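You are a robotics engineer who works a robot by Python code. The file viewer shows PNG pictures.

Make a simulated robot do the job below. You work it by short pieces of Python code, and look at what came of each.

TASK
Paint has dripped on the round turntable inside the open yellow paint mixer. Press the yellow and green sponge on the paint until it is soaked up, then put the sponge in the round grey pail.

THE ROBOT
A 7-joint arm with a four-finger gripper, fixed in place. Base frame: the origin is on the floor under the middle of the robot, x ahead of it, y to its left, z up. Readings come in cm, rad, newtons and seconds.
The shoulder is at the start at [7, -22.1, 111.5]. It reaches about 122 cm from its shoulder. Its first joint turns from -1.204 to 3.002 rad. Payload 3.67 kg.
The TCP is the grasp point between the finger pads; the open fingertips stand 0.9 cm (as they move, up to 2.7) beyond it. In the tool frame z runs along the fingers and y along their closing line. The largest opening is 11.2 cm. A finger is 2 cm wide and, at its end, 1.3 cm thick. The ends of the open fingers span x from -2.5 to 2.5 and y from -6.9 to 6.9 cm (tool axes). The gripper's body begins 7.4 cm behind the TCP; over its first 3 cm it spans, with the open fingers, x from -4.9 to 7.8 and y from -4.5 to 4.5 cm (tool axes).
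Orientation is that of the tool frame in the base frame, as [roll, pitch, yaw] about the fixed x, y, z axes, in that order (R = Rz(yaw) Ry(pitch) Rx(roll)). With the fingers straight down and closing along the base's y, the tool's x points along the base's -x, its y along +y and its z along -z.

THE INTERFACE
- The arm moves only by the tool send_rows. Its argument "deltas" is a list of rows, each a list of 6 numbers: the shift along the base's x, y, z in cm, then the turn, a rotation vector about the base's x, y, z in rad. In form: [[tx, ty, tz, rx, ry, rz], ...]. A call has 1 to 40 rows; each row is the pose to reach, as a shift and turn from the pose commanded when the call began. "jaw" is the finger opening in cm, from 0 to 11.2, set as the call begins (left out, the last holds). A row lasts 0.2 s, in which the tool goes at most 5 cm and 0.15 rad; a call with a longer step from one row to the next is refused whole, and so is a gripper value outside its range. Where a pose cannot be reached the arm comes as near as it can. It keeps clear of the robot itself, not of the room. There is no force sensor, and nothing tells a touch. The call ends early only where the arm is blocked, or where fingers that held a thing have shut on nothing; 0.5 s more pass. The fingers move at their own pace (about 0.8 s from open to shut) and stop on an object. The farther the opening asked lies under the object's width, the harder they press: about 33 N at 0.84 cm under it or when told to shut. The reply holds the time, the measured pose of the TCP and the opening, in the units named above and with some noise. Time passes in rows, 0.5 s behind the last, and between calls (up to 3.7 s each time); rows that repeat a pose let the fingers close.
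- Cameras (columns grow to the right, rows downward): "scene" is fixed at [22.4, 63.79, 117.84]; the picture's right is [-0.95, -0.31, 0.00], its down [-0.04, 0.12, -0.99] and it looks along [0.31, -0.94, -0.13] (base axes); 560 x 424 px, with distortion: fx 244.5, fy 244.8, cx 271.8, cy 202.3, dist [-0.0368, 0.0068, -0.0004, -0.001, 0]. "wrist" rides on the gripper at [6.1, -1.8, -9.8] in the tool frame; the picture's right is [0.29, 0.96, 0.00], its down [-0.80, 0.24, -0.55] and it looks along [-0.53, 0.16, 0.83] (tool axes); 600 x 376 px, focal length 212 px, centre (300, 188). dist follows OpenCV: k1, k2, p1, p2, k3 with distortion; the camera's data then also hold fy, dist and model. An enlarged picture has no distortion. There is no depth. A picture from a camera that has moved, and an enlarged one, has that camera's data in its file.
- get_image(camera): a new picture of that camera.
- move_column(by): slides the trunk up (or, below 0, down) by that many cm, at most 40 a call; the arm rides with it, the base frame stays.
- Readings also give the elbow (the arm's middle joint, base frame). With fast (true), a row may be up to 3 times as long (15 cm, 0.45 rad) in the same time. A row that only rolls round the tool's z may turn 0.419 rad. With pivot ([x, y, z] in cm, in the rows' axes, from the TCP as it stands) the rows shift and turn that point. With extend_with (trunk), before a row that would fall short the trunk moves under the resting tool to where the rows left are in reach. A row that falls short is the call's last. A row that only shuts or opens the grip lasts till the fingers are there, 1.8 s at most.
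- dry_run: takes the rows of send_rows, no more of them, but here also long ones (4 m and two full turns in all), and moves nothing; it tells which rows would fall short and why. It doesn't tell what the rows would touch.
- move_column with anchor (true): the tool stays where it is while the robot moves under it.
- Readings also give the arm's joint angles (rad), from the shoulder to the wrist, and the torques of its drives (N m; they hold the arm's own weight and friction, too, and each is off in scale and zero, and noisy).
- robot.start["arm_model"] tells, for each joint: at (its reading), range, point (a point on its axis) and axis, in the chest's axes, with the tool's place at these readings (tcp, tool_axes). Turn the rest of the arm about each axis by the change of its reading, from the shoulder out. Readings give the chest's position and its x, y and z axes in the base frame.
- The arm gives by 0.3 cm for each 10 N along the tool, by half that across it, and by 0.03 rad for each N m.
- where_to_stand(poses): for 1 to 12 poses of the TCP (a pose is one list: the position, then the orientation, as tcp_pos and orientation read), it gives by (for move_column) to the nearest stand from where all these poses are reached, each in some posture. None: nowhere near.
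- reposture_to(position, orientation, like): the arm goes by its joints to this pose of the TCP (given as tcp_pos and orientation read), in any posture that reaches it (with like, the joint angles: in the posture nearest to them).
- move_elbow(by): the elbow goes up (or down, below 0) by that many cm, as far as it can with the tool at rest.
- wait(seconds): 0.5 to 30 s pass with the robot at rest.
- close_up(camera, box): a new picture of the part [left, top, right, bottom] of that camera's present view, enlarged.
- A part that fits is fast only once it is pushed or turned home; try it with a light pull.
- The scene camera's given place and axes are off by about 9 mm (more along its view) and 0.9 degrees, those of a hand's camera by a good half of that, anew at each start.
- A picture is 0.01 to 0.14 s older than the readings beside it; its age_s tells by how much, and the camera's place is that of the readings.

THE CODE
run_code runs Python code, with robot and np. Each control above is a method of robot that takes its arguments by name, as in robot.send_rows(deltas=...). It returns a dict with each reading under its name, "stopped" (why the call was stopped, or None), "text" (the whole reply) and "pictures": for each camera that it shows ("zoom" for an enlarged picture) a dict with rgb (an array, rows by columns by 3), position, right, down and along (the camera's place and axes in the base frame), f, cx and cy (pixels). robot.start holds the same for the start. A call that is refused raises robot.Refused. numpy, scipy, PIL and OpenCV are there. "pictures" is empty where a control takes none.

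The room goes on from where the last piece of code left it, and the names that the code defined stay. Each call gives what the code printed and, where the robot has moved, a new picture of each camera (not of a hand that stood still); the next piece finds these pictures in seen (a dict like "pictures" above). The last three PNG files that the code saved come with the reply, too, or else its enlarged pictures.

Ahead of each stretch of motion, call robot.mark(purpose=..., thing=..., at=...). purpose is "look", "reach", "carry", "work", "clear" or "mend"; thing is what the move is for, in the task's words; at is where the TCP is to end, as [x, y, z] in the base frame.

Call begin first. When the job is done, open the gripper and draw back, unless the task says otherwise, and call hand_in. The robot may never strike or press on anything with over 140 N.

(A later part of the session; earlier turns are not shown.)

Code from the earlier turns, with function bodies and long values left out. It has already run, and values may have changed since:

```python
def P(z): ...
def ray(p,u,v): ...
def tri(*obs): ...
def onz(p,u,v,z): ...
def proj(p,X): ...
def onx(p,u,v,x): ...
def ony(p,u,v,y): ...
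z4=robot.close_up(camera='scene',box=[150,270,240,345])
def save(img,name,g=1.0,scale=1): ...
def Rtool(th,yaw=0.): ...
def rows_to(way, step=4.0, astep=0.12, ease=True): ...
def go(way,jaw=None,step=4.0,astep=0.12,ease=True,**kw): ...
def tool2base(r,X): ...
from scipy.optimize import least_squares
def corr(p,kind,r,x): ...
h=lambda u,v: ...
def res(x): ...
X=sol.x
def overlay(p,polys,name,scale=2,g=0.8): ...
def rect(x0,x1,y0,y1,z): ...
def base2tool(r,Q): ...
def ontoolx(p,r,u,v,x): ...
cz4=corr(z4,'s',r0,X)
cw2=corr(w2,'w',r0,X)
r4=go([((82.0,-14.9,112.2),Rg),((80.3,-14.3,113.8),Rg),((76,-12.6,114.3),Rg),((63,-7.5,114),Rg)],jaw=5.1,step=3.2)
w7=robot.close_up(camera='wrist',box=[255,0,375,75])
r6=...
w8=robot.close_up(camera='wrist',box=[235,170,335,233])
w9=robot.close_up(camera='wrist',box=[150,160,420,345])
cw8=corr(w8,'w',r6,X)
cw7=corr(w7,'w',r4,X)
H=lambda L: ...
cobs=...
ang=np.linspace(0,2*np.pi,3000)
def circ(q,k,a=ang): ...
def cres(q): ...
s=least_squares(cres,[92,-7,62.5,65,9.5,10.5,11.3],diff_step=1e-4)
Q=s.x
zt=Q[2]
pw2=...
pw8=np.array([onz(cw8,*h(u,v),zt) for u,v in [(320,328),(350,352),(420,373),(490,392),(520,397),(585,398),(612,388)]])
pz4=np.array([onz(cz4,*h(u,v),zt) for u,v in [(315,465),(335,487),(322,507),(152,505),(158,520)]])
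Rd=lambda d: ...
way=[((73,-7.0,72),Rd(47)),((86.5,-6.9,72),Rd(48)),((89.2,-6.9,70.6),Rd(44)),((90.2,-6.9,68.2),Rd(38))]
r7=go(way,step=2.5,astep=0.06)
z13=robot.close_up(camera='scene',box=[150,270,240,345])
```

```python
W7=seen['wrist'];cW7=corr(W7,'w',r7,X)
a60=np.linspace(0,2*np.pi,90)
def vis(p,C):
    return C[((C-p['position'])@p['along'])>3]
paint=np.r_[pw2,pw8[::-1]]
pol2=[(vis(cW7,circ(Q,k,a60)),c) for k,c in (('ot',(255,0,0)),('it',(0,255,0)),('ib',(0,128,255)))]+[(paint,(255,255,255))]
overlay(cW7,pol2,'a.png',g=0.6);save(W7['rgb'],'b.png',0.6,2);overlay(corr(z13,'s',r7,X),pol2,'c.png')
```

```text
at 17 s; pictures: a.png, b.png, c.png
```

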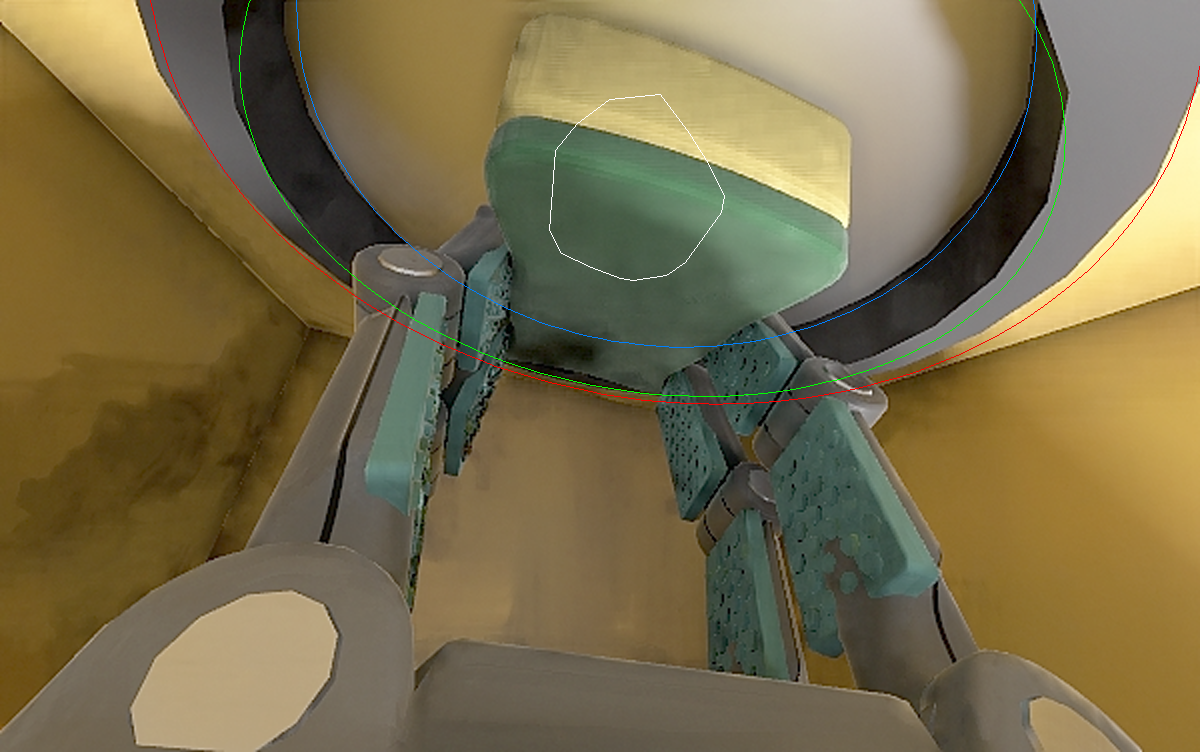

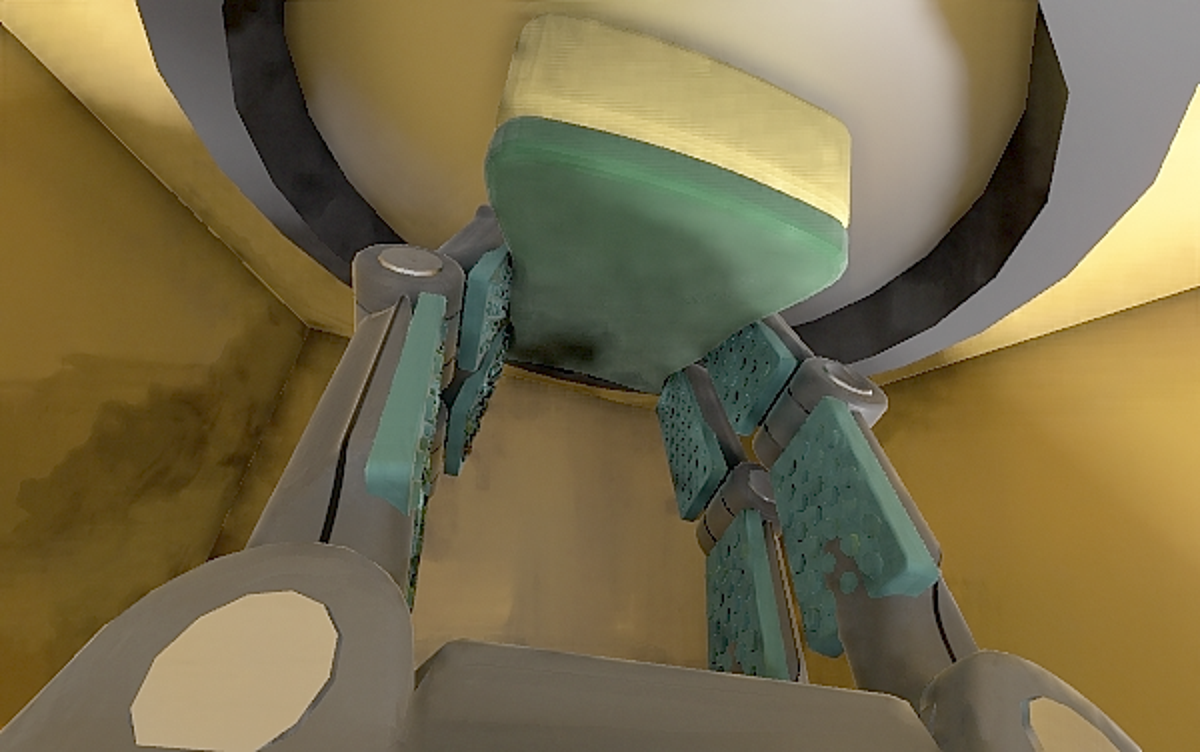

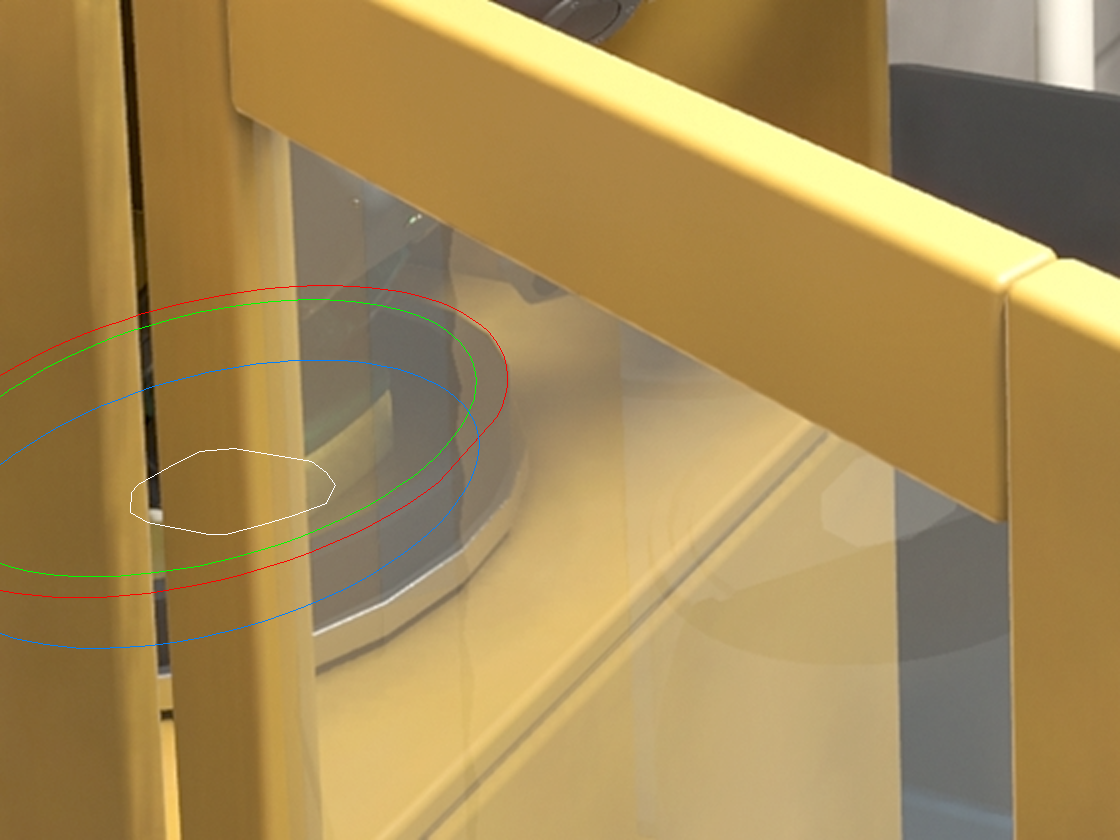

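```python
cobs+= [(cW7,'ot',H([(136,2),(158,70),(225,180),(298,254),(345,285),(1198,88),(1156,182),(1068,276),(958,342),(880,376)])),
(cW7,'it',H([(223,5),(236,105),(288,200),(340,250),(1040,5),(1069,93),(1047,202),(998,280),(935,326),(860,360)])),
(cW7,'ib',H([(285,20),(303,100),(345,177),(400,238),(1034,50),(1028,110),(985,190),(930,255),(870,295),(805,323)]))]
s=least_squares(cres,Q,diff_step=1e-4);Q2=s.x;print(Q2,np.std(s.fun))
allc=cobs;cobs=[c for c in allc if c[0] is cW7 or c[0] is cw8 or c[0] is cw7]
s=least_squares(cres,Q,diff_step=1e-4);print(s.x,np.std(s.fun));cobs=allc
```

```text
[91.   -6.93 62.81 65.31  8.78  9.87 10.34] 0.1475764580984816
[90.75 -7.04 63.08 65.35  8.61  9.73 10.35] 0.09841149410698614
at 17 s; pictures: none, as the robot has not moved
```

```python
robot.mark(purpose='work',thing='paint on the round turntable',at=[90.2,-7.0,66.6])
r8=go([((90.15,-7.0,66.6),Rd(38))],step=0.5)
z15=robot.close_up(camera='scene',box=[150,270,240,345])
W8=robot.get_image(camera='wrist')['pictures']['wrist']
save(W8['rgb'],'a.png',0.6,2);save(P(z15)['rgb'],'b.png',0.7,2)
```

```text
None
time: 18.2
tcp_pos: [90.23, -6.97, 66.89]
orientation: [3.139, 0.667, -3.13]
gripper_width: 5.2
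joint angles: [2.012, 0.55, 1.213, 1.681, 1.306, 1.121, -1.927]
joint torques: [38.88, -4.7, 16.1, -6.34, 0.68, 0.04, 0.61]
elbow: [49.31, -46.4, 90.29]
joints allow a turn about the tool's z of: [5.411, -1.047]
trunk travel left (down, up): [-16.3, 67.7]
chest position: [0.08, -0.1, 71.62]
chest axes: [[1.0, 0.0, 0.0002], [0.0, 1.0, 0.0003], [-0.0002, -0.0003, 1.0]]
at 18 s; pictures: scene, wrist, a.png, b.png
```

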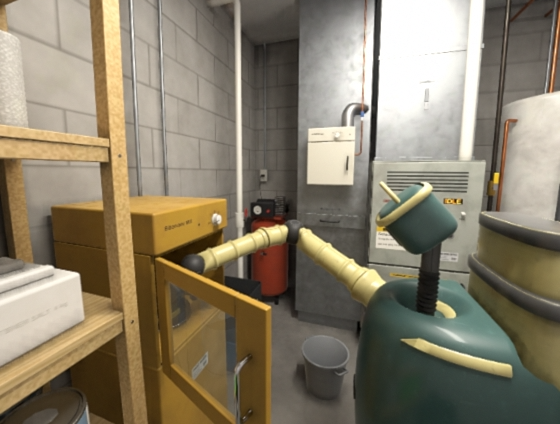

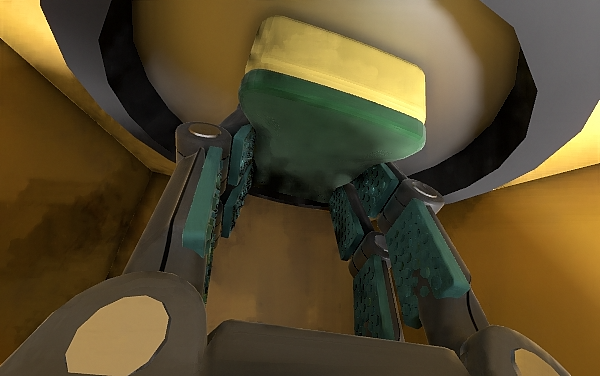

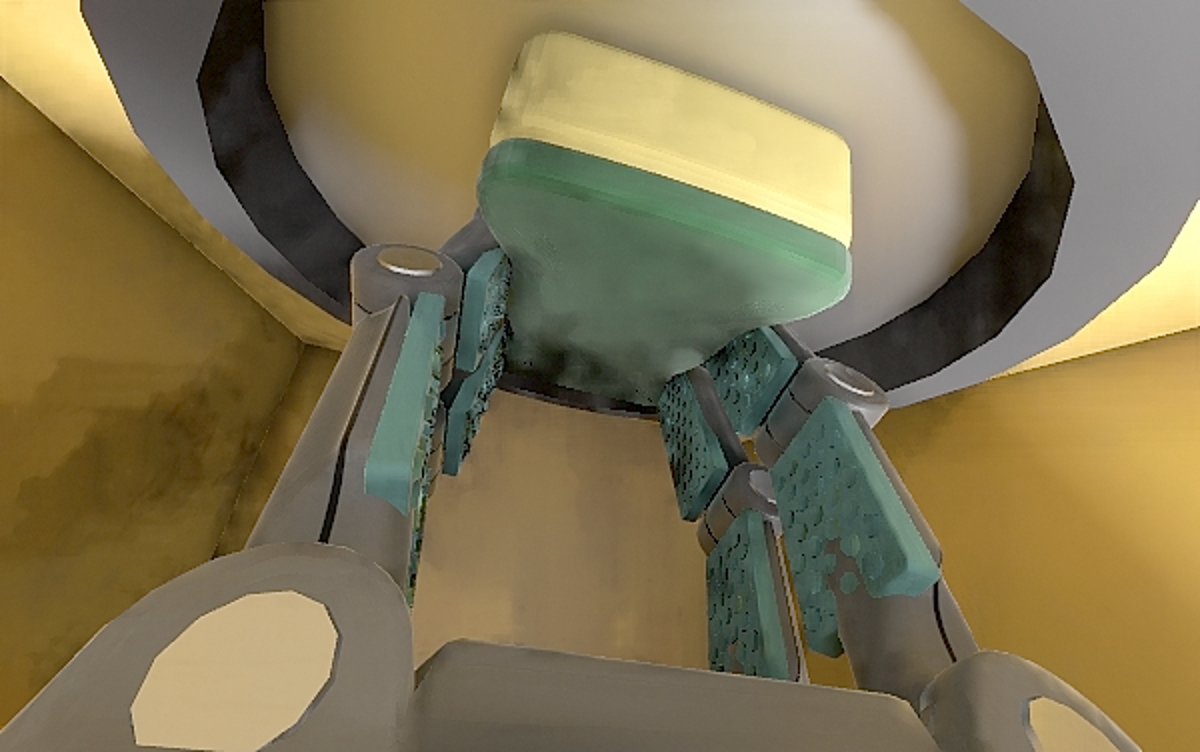

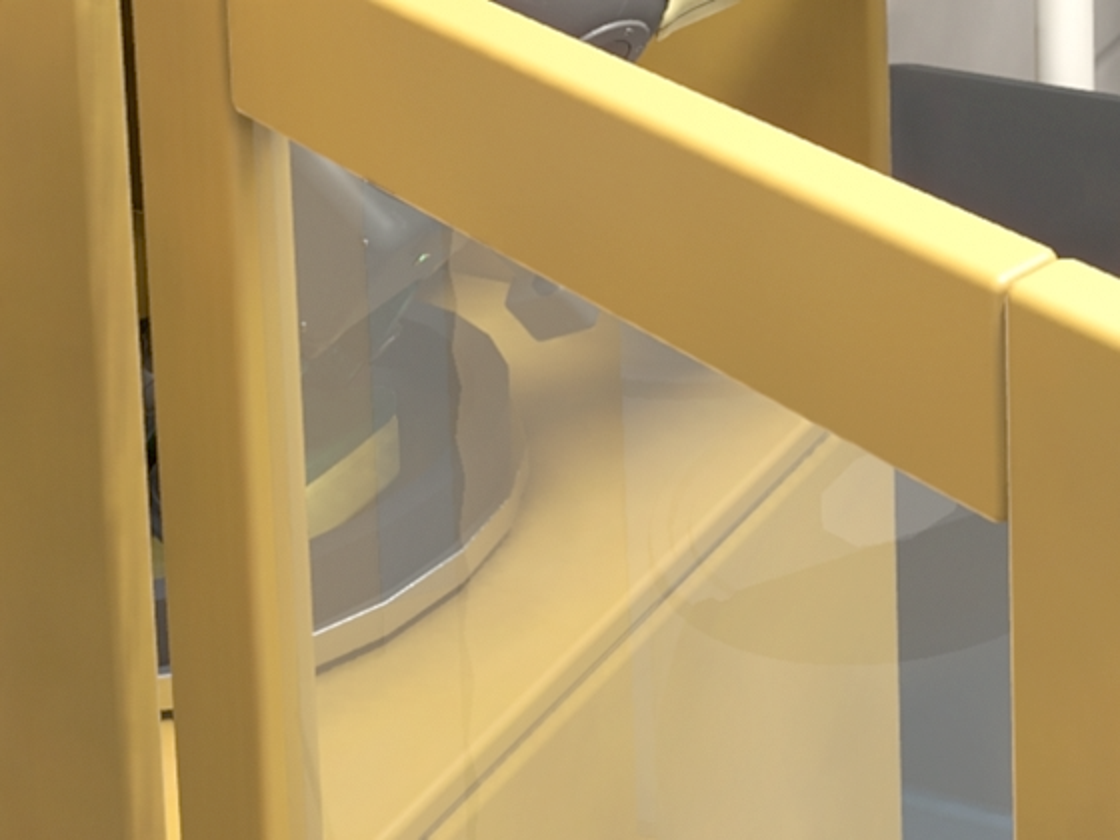

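```python
r9=robot.wait(seconds=8);print(r9['text'])
z16=robot.close_up(camera='scene',box=[150,270,240,345])
W9=robot.get_image(camera='wrist')['pictures']['wrist']
save(W9['rgb'],'a.png',0.6,2);save(P(z16)['rgb'],'b.png',0.7,2)
```

```text
time: 26.2
tcp_pos: [90.23, -6.97, 66.87]
orientation: [3.14, 0.667, -3.13]
gripper_width: 5.2
joint angles: [2.012, 0.55, 1.213, 1.681, 1.307, 1.121, -1.927]
joint torques: [38.45, -5.58, 17.02, -8.3, 0.41, -0.1, 0.67]
elbow: [49.19, -46.34, 89.82]
trunk travel left (down, up): [-16.3, 67.7]
chest position: [0.08, -0.1, 71.61]
chest axes: [[1.0, 0.0, 0.0002], [0.0, 1.0, 0.0003], [-0.0002, -0.0003, 1.0]]
at 26 s; pictures: scene, wrist, a.png, b.png
```

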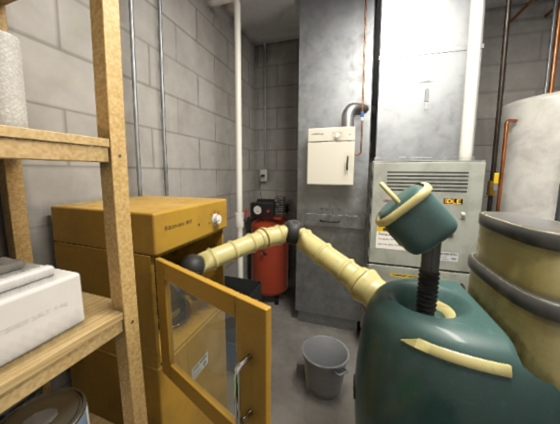

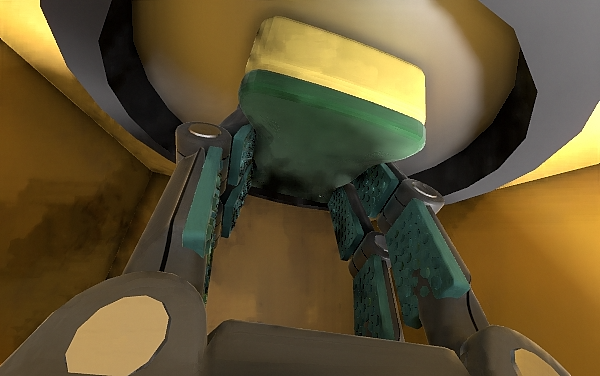

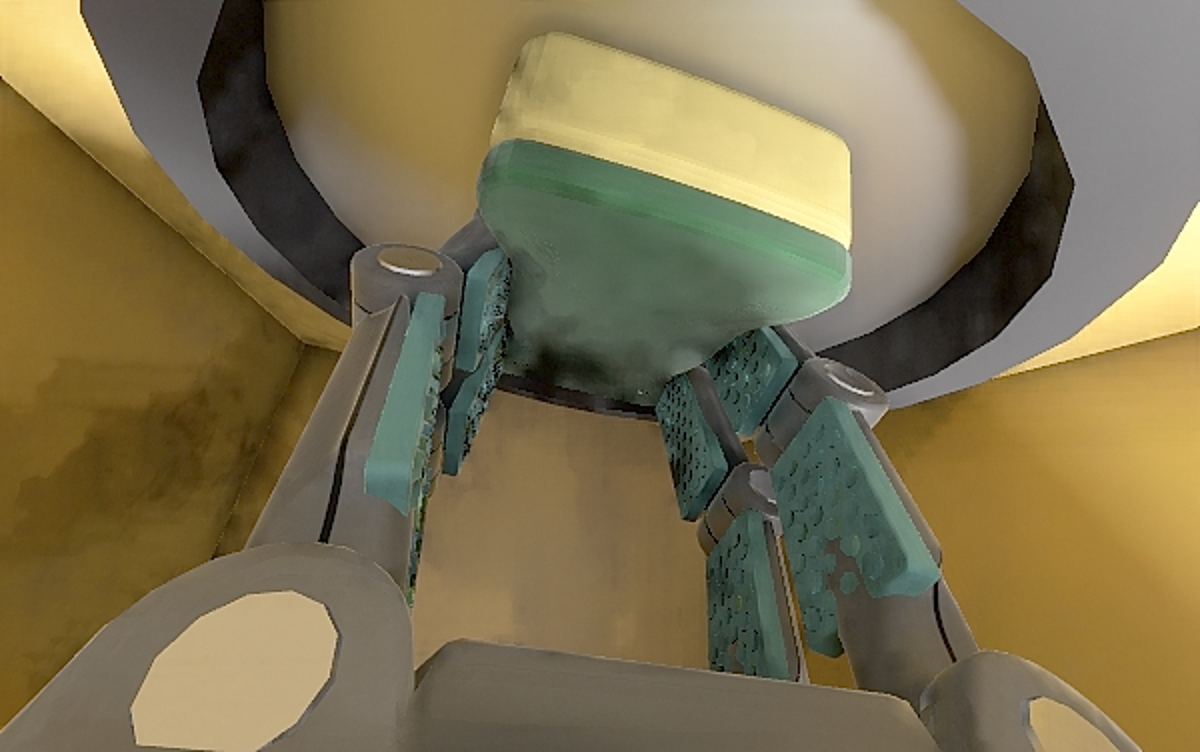

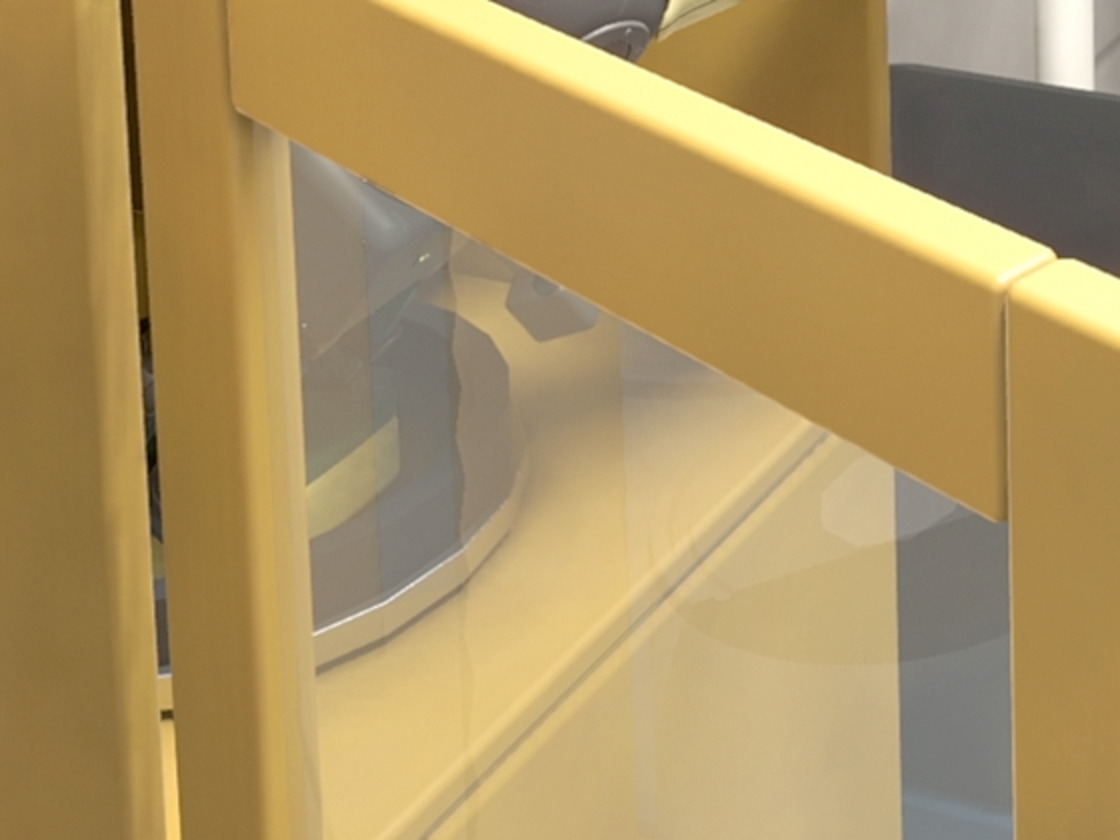

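```python
robot.mark(purpose='carry',thing='yellow and green sponge',at=[89.0,-6.9,71.0])
r10=go([((90.15,-7.0,68.4),Rd(38)),((89.0,-6.9,71.0),Rd(44))],step=1.6,astep=0.06)
z17=robot.close_up(camera='scene',box=[150,270,240,345])
W10=robot.get_image(camera='wrist')['pictures']['wrist']
overlay(corr(W10,'w',r10,X),[(paint,(255,0,0))],'a.png',g=0.6);save(P(z17)['rgb'],'b.png',0.8,2)
```

```text
None
time: 27.4
tcp_pos: [89.17, -7.06, 71.16]
orientation: [3.139, 0.762, -3.128]
gripper_width: 5.14
joint angles: [2.058, 0.572, 1.225, 1.737, 1.232, 1.127, -1.869]
joint torques: [41.98, -5.73, 19.93, -9.78, -0.58, -0.46, 0.45]
elbow: [47.96, -47.3, 91.81]
joints allow a turn about the tool's z of: [5.411, -1.222]
trunk travel left (down, up): [-16.3, 67.7]
chest position: [0.05, -0.01, 71.56]
chest axes: [[1.0, 0.0001, -0.0003], [-0.0001, 1.0, 0.0004], [0.0003, -0.0004, 1.0]]
at 27 s; pictures: scene, wrist, a.png, b.png
```

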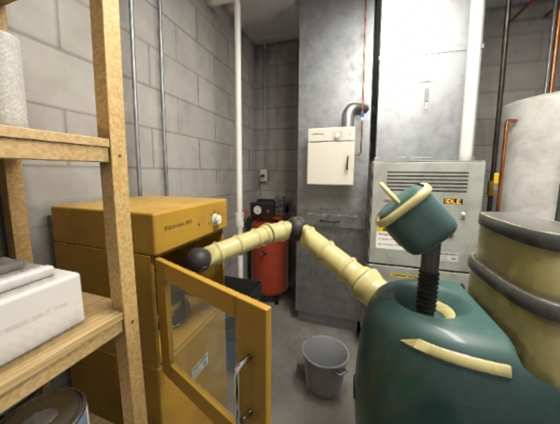

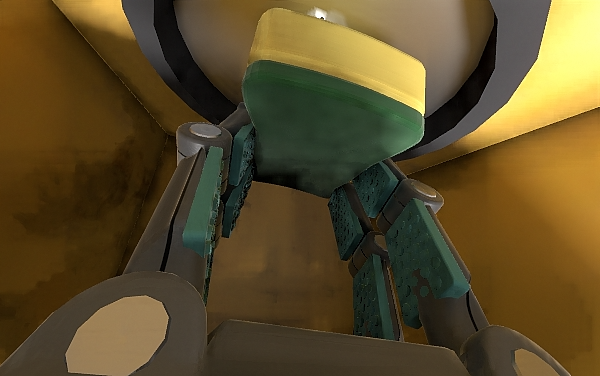

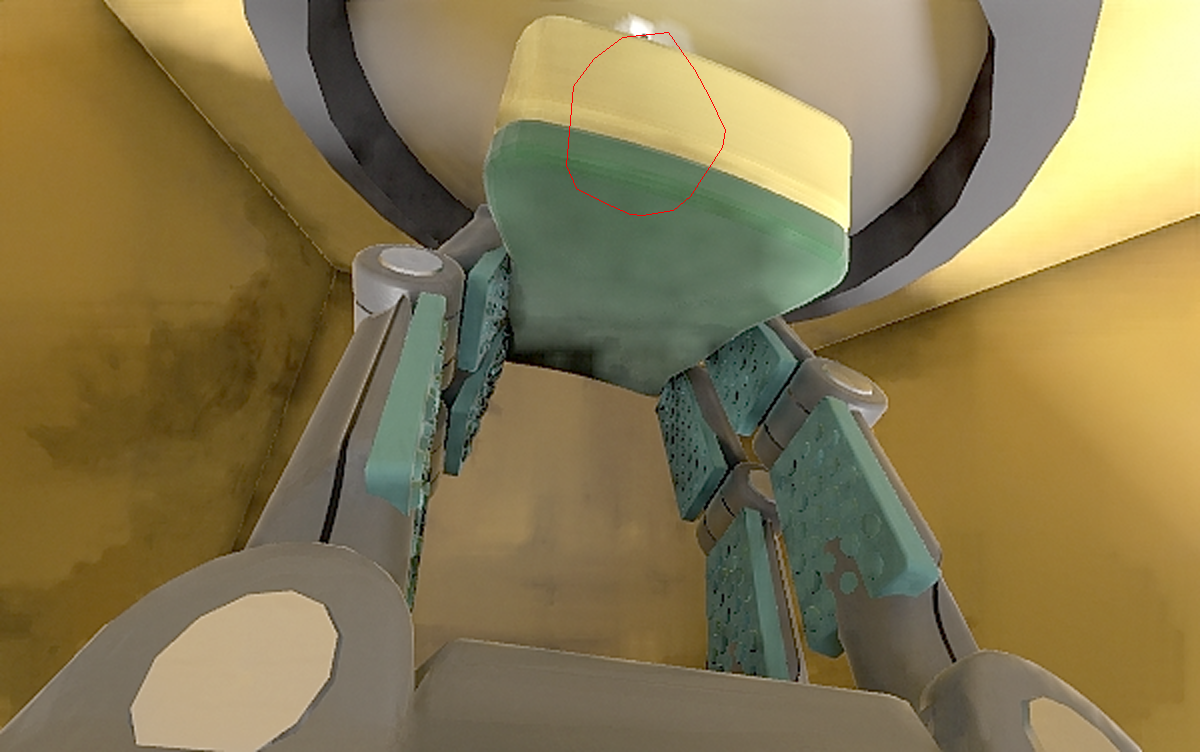

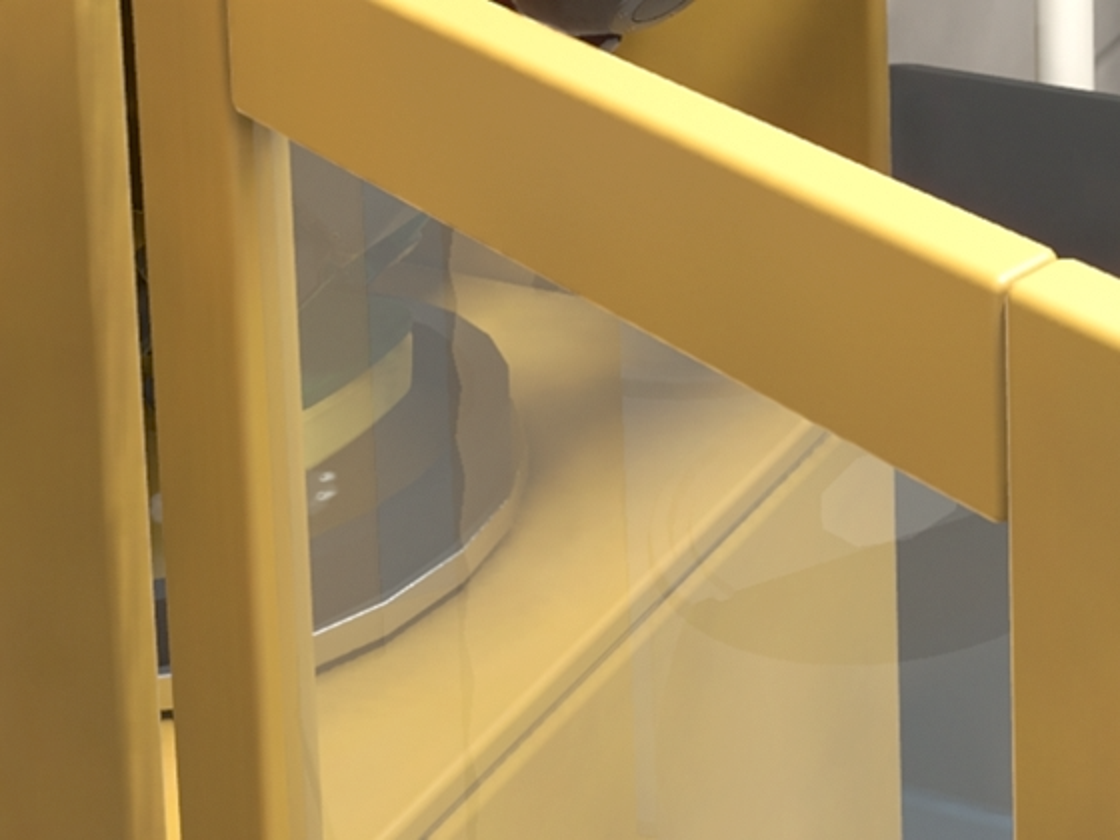

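```python
w10=robot.close_up(camera='wrist',box=[280,0,370,56])
z18=robot.close_up(camera='scene',box=[155,298,195,328])
save(P(w10)['rgb'],'a.png',0.8,2)
a=P(z18)['rgb'].astype(float);a=np.clip((a-60)*255/110,0,255).astype(np.uint8);save(a,'b.png',1,2)
A=np.concatenate([P(z4)['rgb'][200:300,60:200],P(z17)['rgb'][200:300,60:200]],1);save(A,'c.png',1,5)
```

```text
at 27 s; pictures: a.png, b.png, c.png
```

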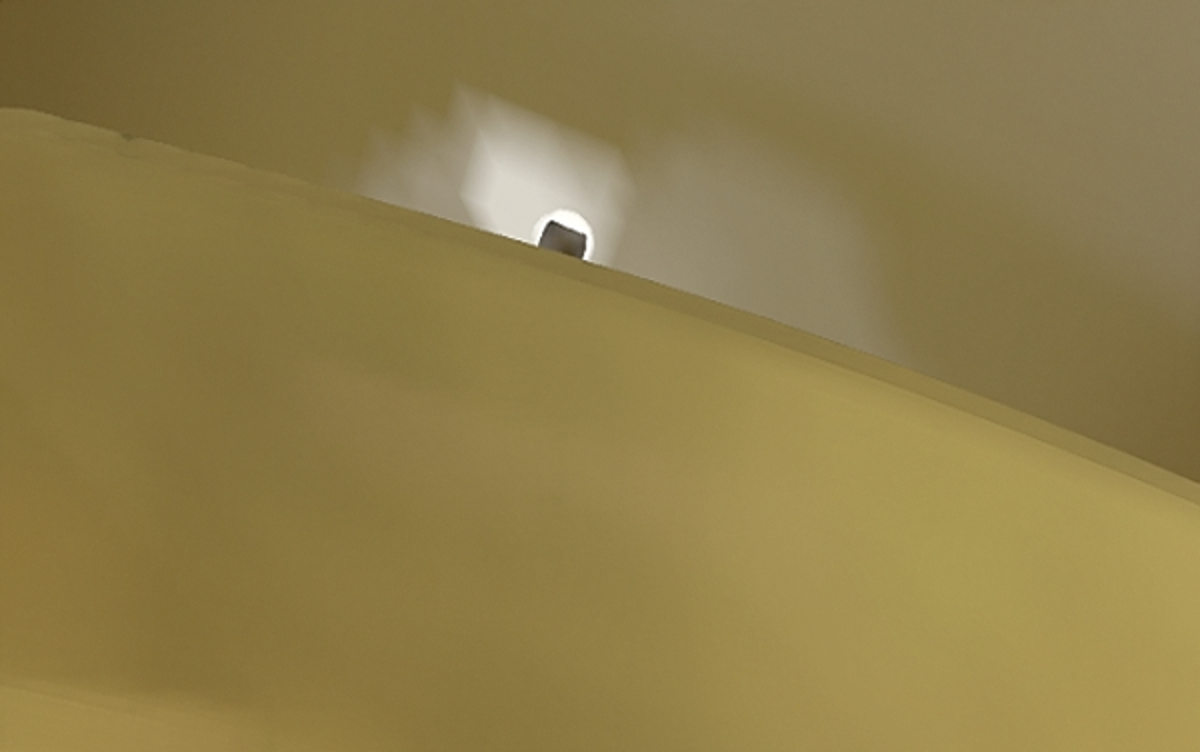

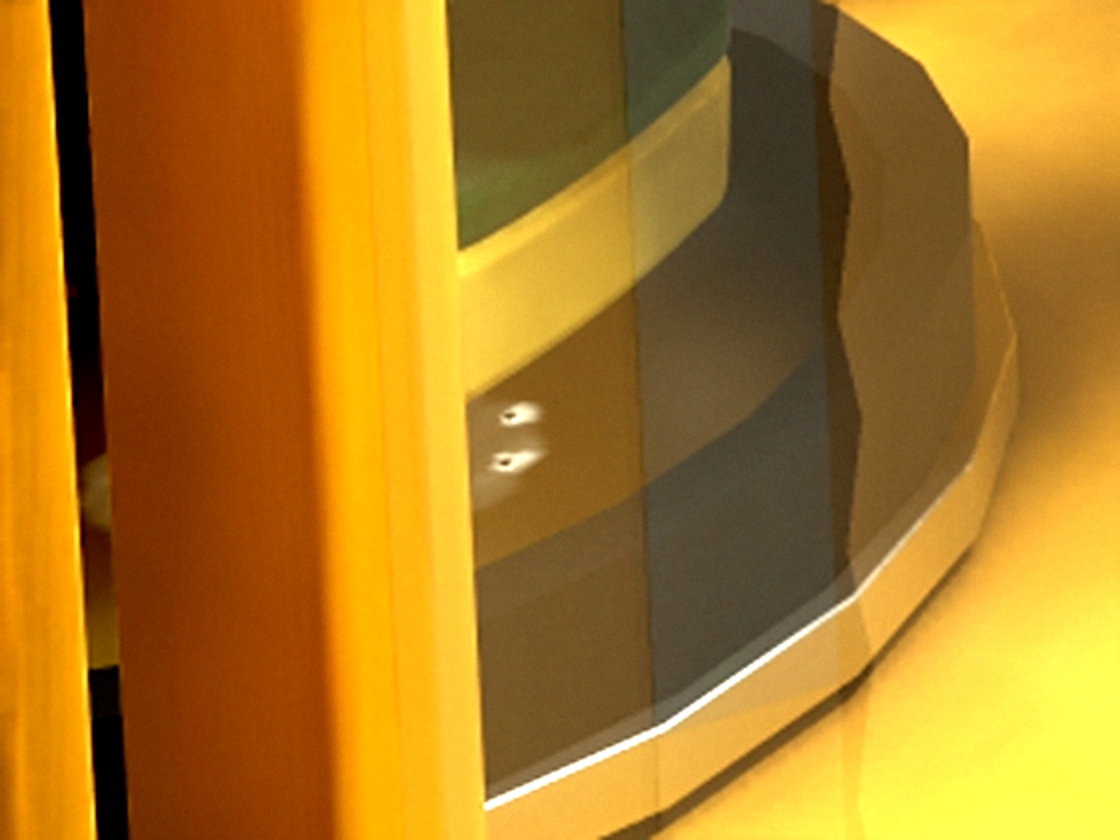

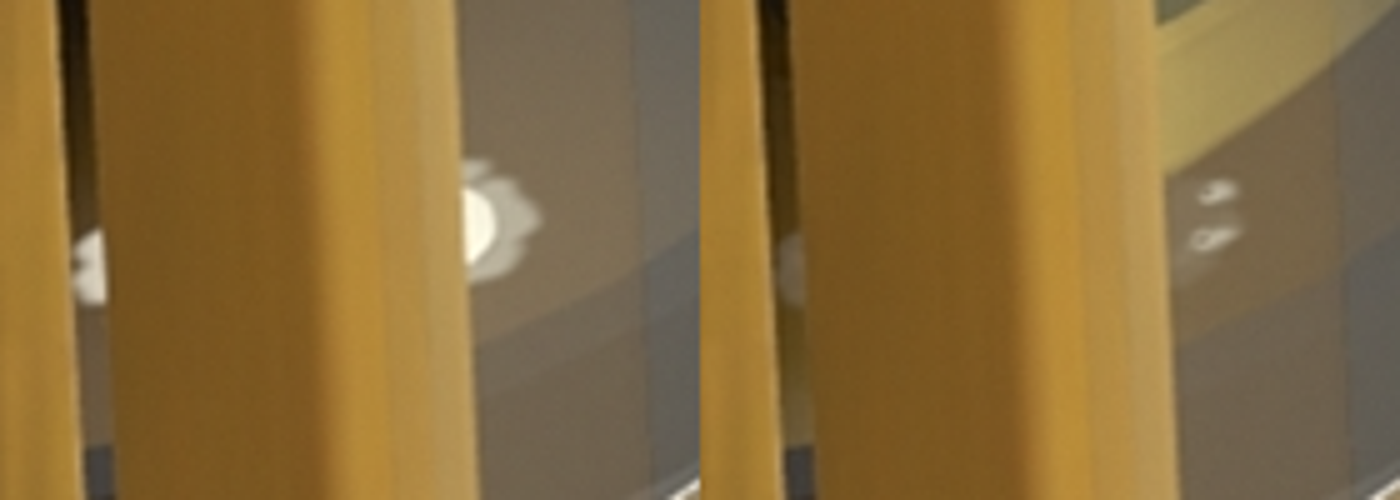

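```python
cz18=corr(z18,'s',r10,X);cw10=corr(w10,'w',r10,X)
print(onz(cz18,*h(510,413),62.95),onz(cz18,*h(506,461),62.95),onz(cw10,*h(563,240),62.95))
robot.mark(purpose='work',thing='paint on the round turntable',at=[88.8,-7.8,66.55])
r11=go([((88.8,-7.7,68.4),Rd(38)),((88.8,-7.8,66.55),Rd(38))],step=1.0,astep=0.05)
r12=robot.wait(seconds=7);print(r12['text'])
```

```text
[88.   -8.58 62.95] [87.21 -7.58 62.95] [87.1  -7.96 62.95]
None
time: 28.8
tcp_pos: [88.88, -7.93, 66.91]
orientation: [-3.14, 0.666, -3.13]
gripper_width: 5.22
joint angles: [2.026, 0.572, 1.204, 1.719, 1.302, 1.124, -1.913]
joint torques: [35.08, -5.23, 15.62, -6.63, 0.43, -0.04, 0.57]
elbow: [48.76, -47.54, 90.47]
joints allow a turn about the tool's z of: [5.411, -1.047]
trunk travel left (down, up): [-16.3, 67.7]
chest position: [0.01, 0.0, 71.59]
chest axes: [[1.0, 0.0, 0.0004], [0.0, 1.0, 0.0003], [-0.0004, -0.0003, 1.0]]
time: 35.9
tcp_pos: [88.88, -7.93, 66.87]
orientation: [-3.14, 0.667, -3.129]
gripper_width: 5.22
joint angles: [2.025, 0.572, 1.204, 1.719, 1.304, 1.124, -1.913]
joint torques: [36.52, -6.4, 16.53, -7.24, 0.35, 0.03, 0.59]
elbow: [48.15, -47.67, 90.26]
trunk travel left (down, up): [-16.3, 67.7]
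chest position: [0.01, 0.0, 71.57]
chest axes: [[1.0, 0.0, 0.0003], [0.0, 1.0, 0.0003], [-0.0003, -0.0003, 1.0]]
at 36 s; pictures: scene, wrist
```

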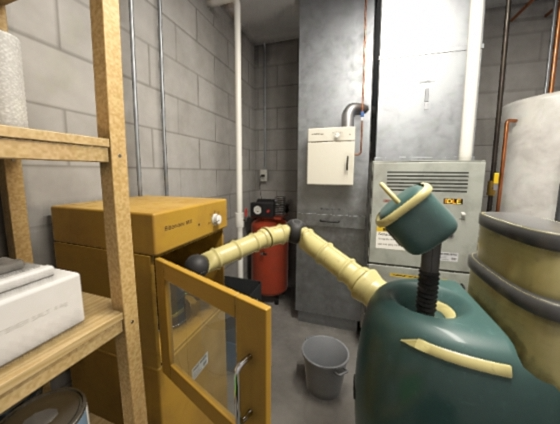

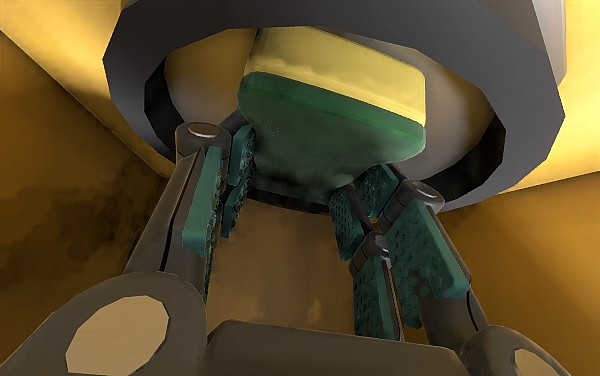

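```python
robot.mark(purpose='carry',thing='yellow and green sponge',at=[88.8,-7.6,73.0])
r13=go([((88.85,-7.7,68.6),Rd(38)),((88.8,-7.6,73.0),Rd(50))],step=1.6,astep=0.06)
z19=robot.close_up(camera='scene',box=[155,298,195,328])
w11=robot.close_up(camera='wrist',box=[250,0,400,94])
overlay(corr(w11,'w',r13,X),[(paint,(255,0,0))],'a.png',g=0.8)
a=P(z19)['rgb'].astype(float);a=np.clip((a-60)*255/110,0,255).astype(np.uint8);save(a,'b.png',1,2)
```

```text
None
time: 37.4
tcp_pos: [88.93, -7.58, 73.04]
orientation: [3.133, 0.871, -3.136]
gripper_width: 5.17
joint angles: [2.082, 0.599, 1.213, 1.789, 1.117, 1.103, -1.792]
joint torques: [40.51, -6.11, 20.49, -10.4, -0.71, -0.35, 0.78]
elbow: [46.77, -48.71, 92.43]
joints allow a turn about the tool's z of: [5.411, -1.396]
trunk travel left (down, up): [-16.3, 67.7]
chest position: [0.04, -0.02, 71.52]
chest axes: [[1.0, 0.0, -0.0001], [0.0, 1.0, 0.0005], [0.0001, -0.0005, 1.0]]
at 37 s; pictures: scene, wrist, a.png, b.png
```

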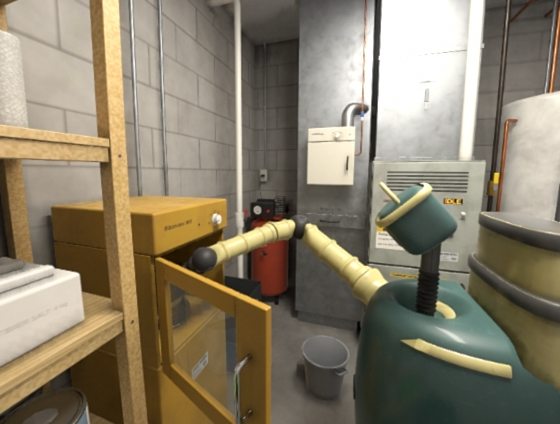

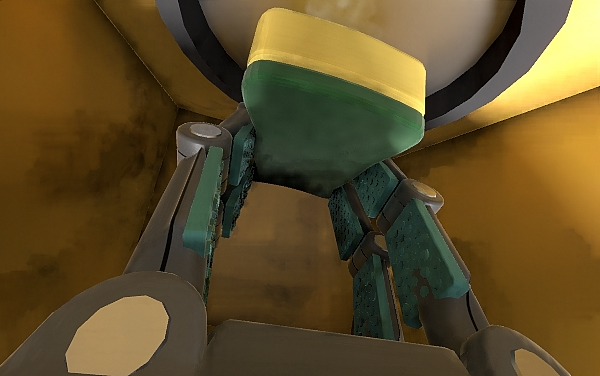

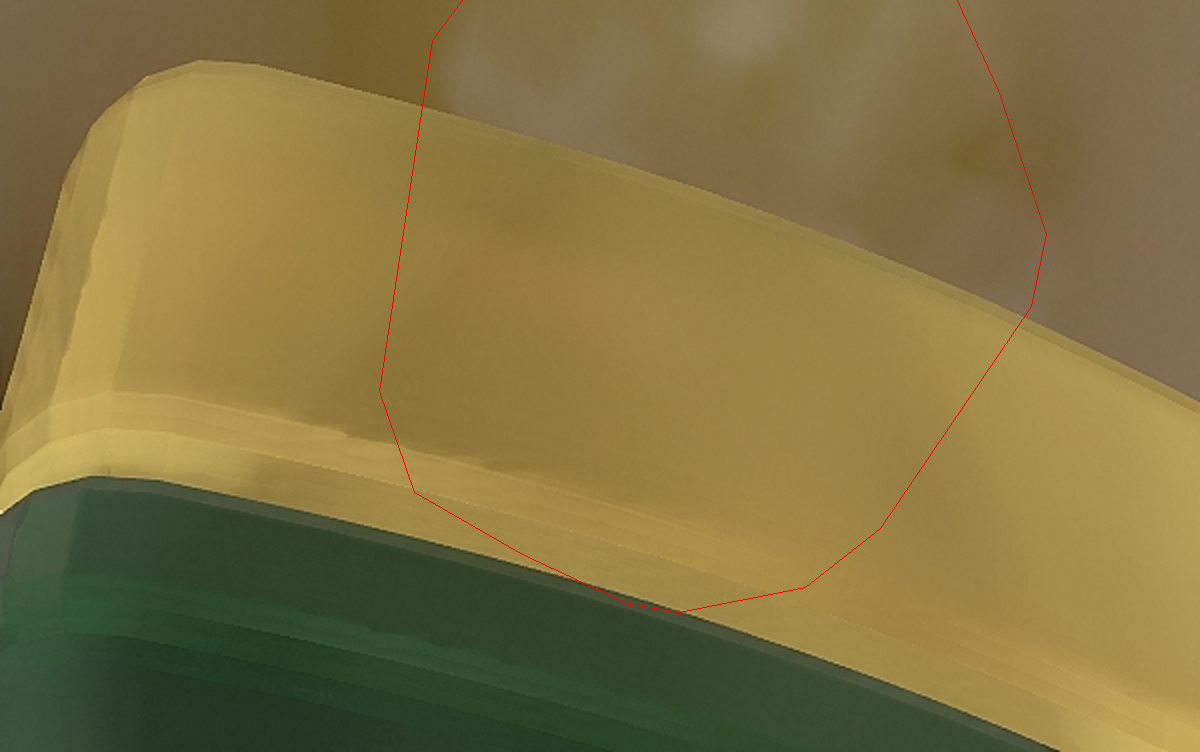

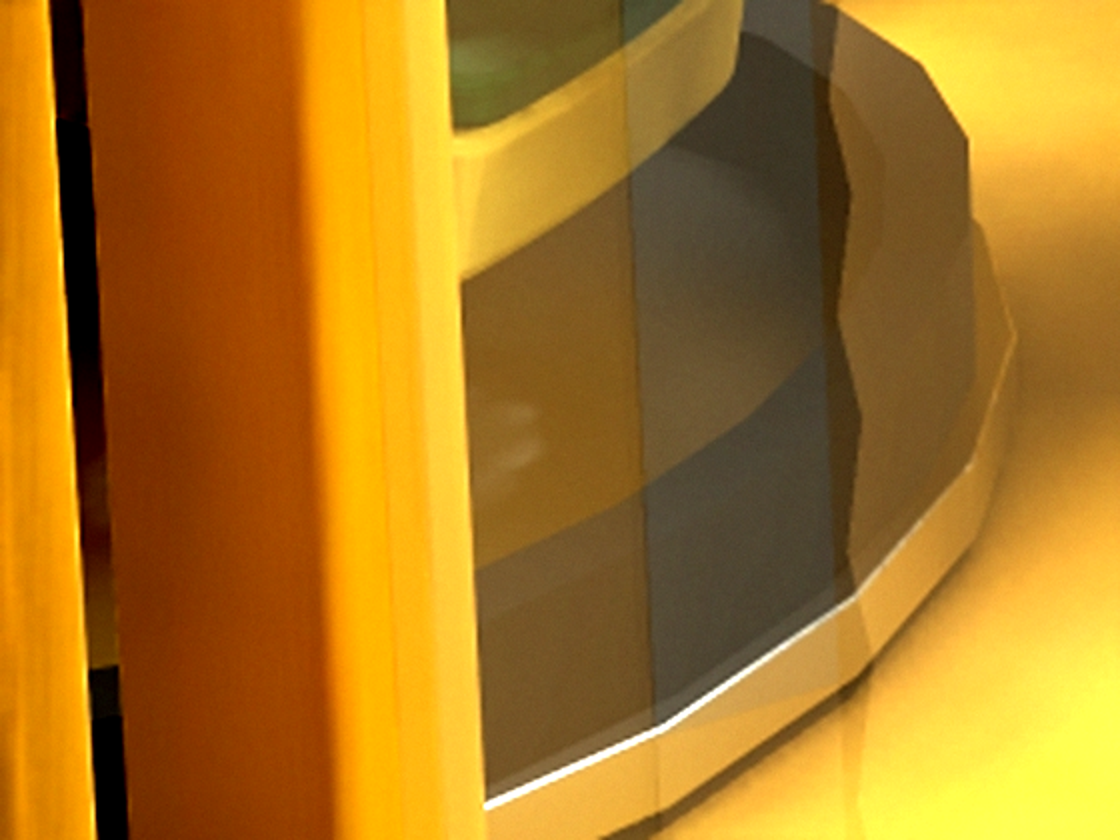

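```python
robot.mark(purpose='work',thing='paint on the round turntable',at=[90.8,-6.9,66.5])
r14=go([((90.6,-7.0,68.5),Rd(38.5))],step=1.6,astep=0.06) if False else None
r14=go([((90.0,-7.2,70.3),Rd(43)),((90.8,-6.9,68.2),Rd(38)),((90.8,-6.9,66.5),Rd(38))],step=1.2,astep=0.06)
r15=robot.wait(seconds=10);print(r15['text'])
```

```text
None
time: 39.2
tcp_pos: [90.83, -6.9, 67.01]
orientation: [-3.141, 0.668, -3.129]
gripper_width: 5.2
joint angles: [2.009, 0.541, 1.211, 1.662, 1.312, 1.115, -1.937]
joint torques: [39.33, -7.15, 16.32, -7.81, 0.38, 0.0, 0.69]
elbow: [49.62, -45.94, 90.31]
joints allow a turn about the tool's z of: [5.411, -1.047]
trunk travel left (down, up): [-16.3, 67.7]
chest position: [0.17, -0.03, 71.62]
chest axes: [[1.0, 0.0001, 0.0002], [-0.0001, 1.0, 0.0003], [-0.0002, -0.0003, 1.0]]
time: 49.2
tcp_pos: [90.83, -6.9, 67.0]
orientation: [-3.141, 0.668, -3.129]
gripper_width: 5.2
joint angles: [2.009, 0.541, 1.211, 1.662, 1.312, 1.115, -1.937]
joint torques: [39.09, -5.55, 17.23, -8.56, 0.14, -0.14, 0.44]
elbow: [49.62, -45.94, 90.31]
trunk travel left (down, up): [-16.3, 67.7]
chest position: [0.17, -0.03, 71.61]
chest axes: [[1.0, 0.0, 0.0003], [0.0, 1.0, 0.0003], [-0.0003, -0.0003, 1.0]]
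at 49 s; pictures: scene, wrist
```

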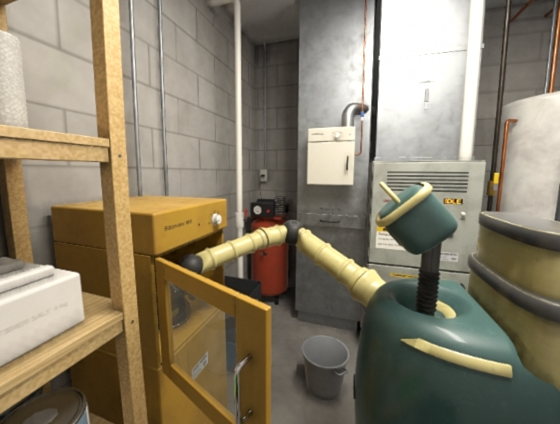

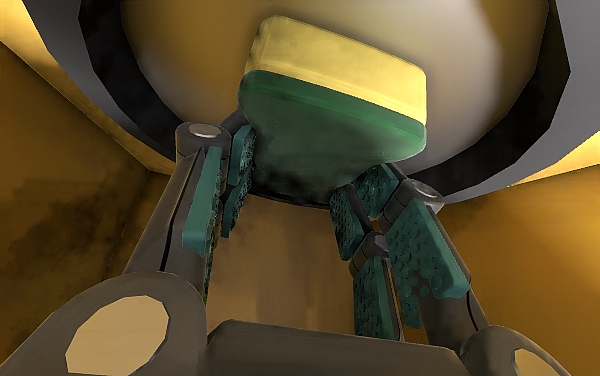

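```python
robot.mark(purpose='carry',thing='yellow and green sponge',at=[66,-8,73])
way=[((90.7,-6.9,68.4),Rd(38)),((89.2,-6.9,70.9),Rd(44)),((86.5,-6.9,72.3),Rd(48)),((77,-7,72.6),Rd(44)),((66,-8,73),Rd(15))]
print(robot.dry_run(deltas=rows_to(way))['text'])
r16=go(way,step=2.5,astep=0.08)
z20=robot.close_up(camera='scene',box=[155,298,195,328])
W16=robot.get_image(camera='wrist')['pictures']['wrist']
u,v=proj(corr(W16,'w',r16,X),[90.5,-7,63]);print(u,v)
w12=robot.close_up(camera='wrist',box=[u-55,v-35,u+55,v+35])
save(P(w12)['rgb'],'a.png',0.7,2)
a=P(z20)['rgb'].astype(float);a=np.clip((a-60)*255/110,0,255).astype(np.uint8);save(a,'b.png',1,2)
```

```text
every row is in reach
None
time: 52.5
tcp_pos: [66.14, -7.97, 73.04]
orientation: [3.14, 0.264, -3.131]
gripper_width: 5.16
joint angles: [2.192, 0.691, 1.314, 2.012, 1.81, 1.431, -1.883]
joint torques: [33.47, -9.52, 17.99, -10.74, 0.13, -0.2, 0.53]
elbow: [42.07, -52.58, 95.13]
joints allow a turn about the tool's z of: [5.585, -1.047]
trunk travel left (down, up): [-16.3, 67.7]
chest position: [0.03, -0.02, 71.55]
chest axes: [[1.0, 0.0, -0.0001], [0.0, 1.0, 0.0006], [0.0001, -0.0006, 1.0]]
268.1539827978826 236.29003491321038
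at 53 s; pictures: scene, wrist, a.png, b.png
```

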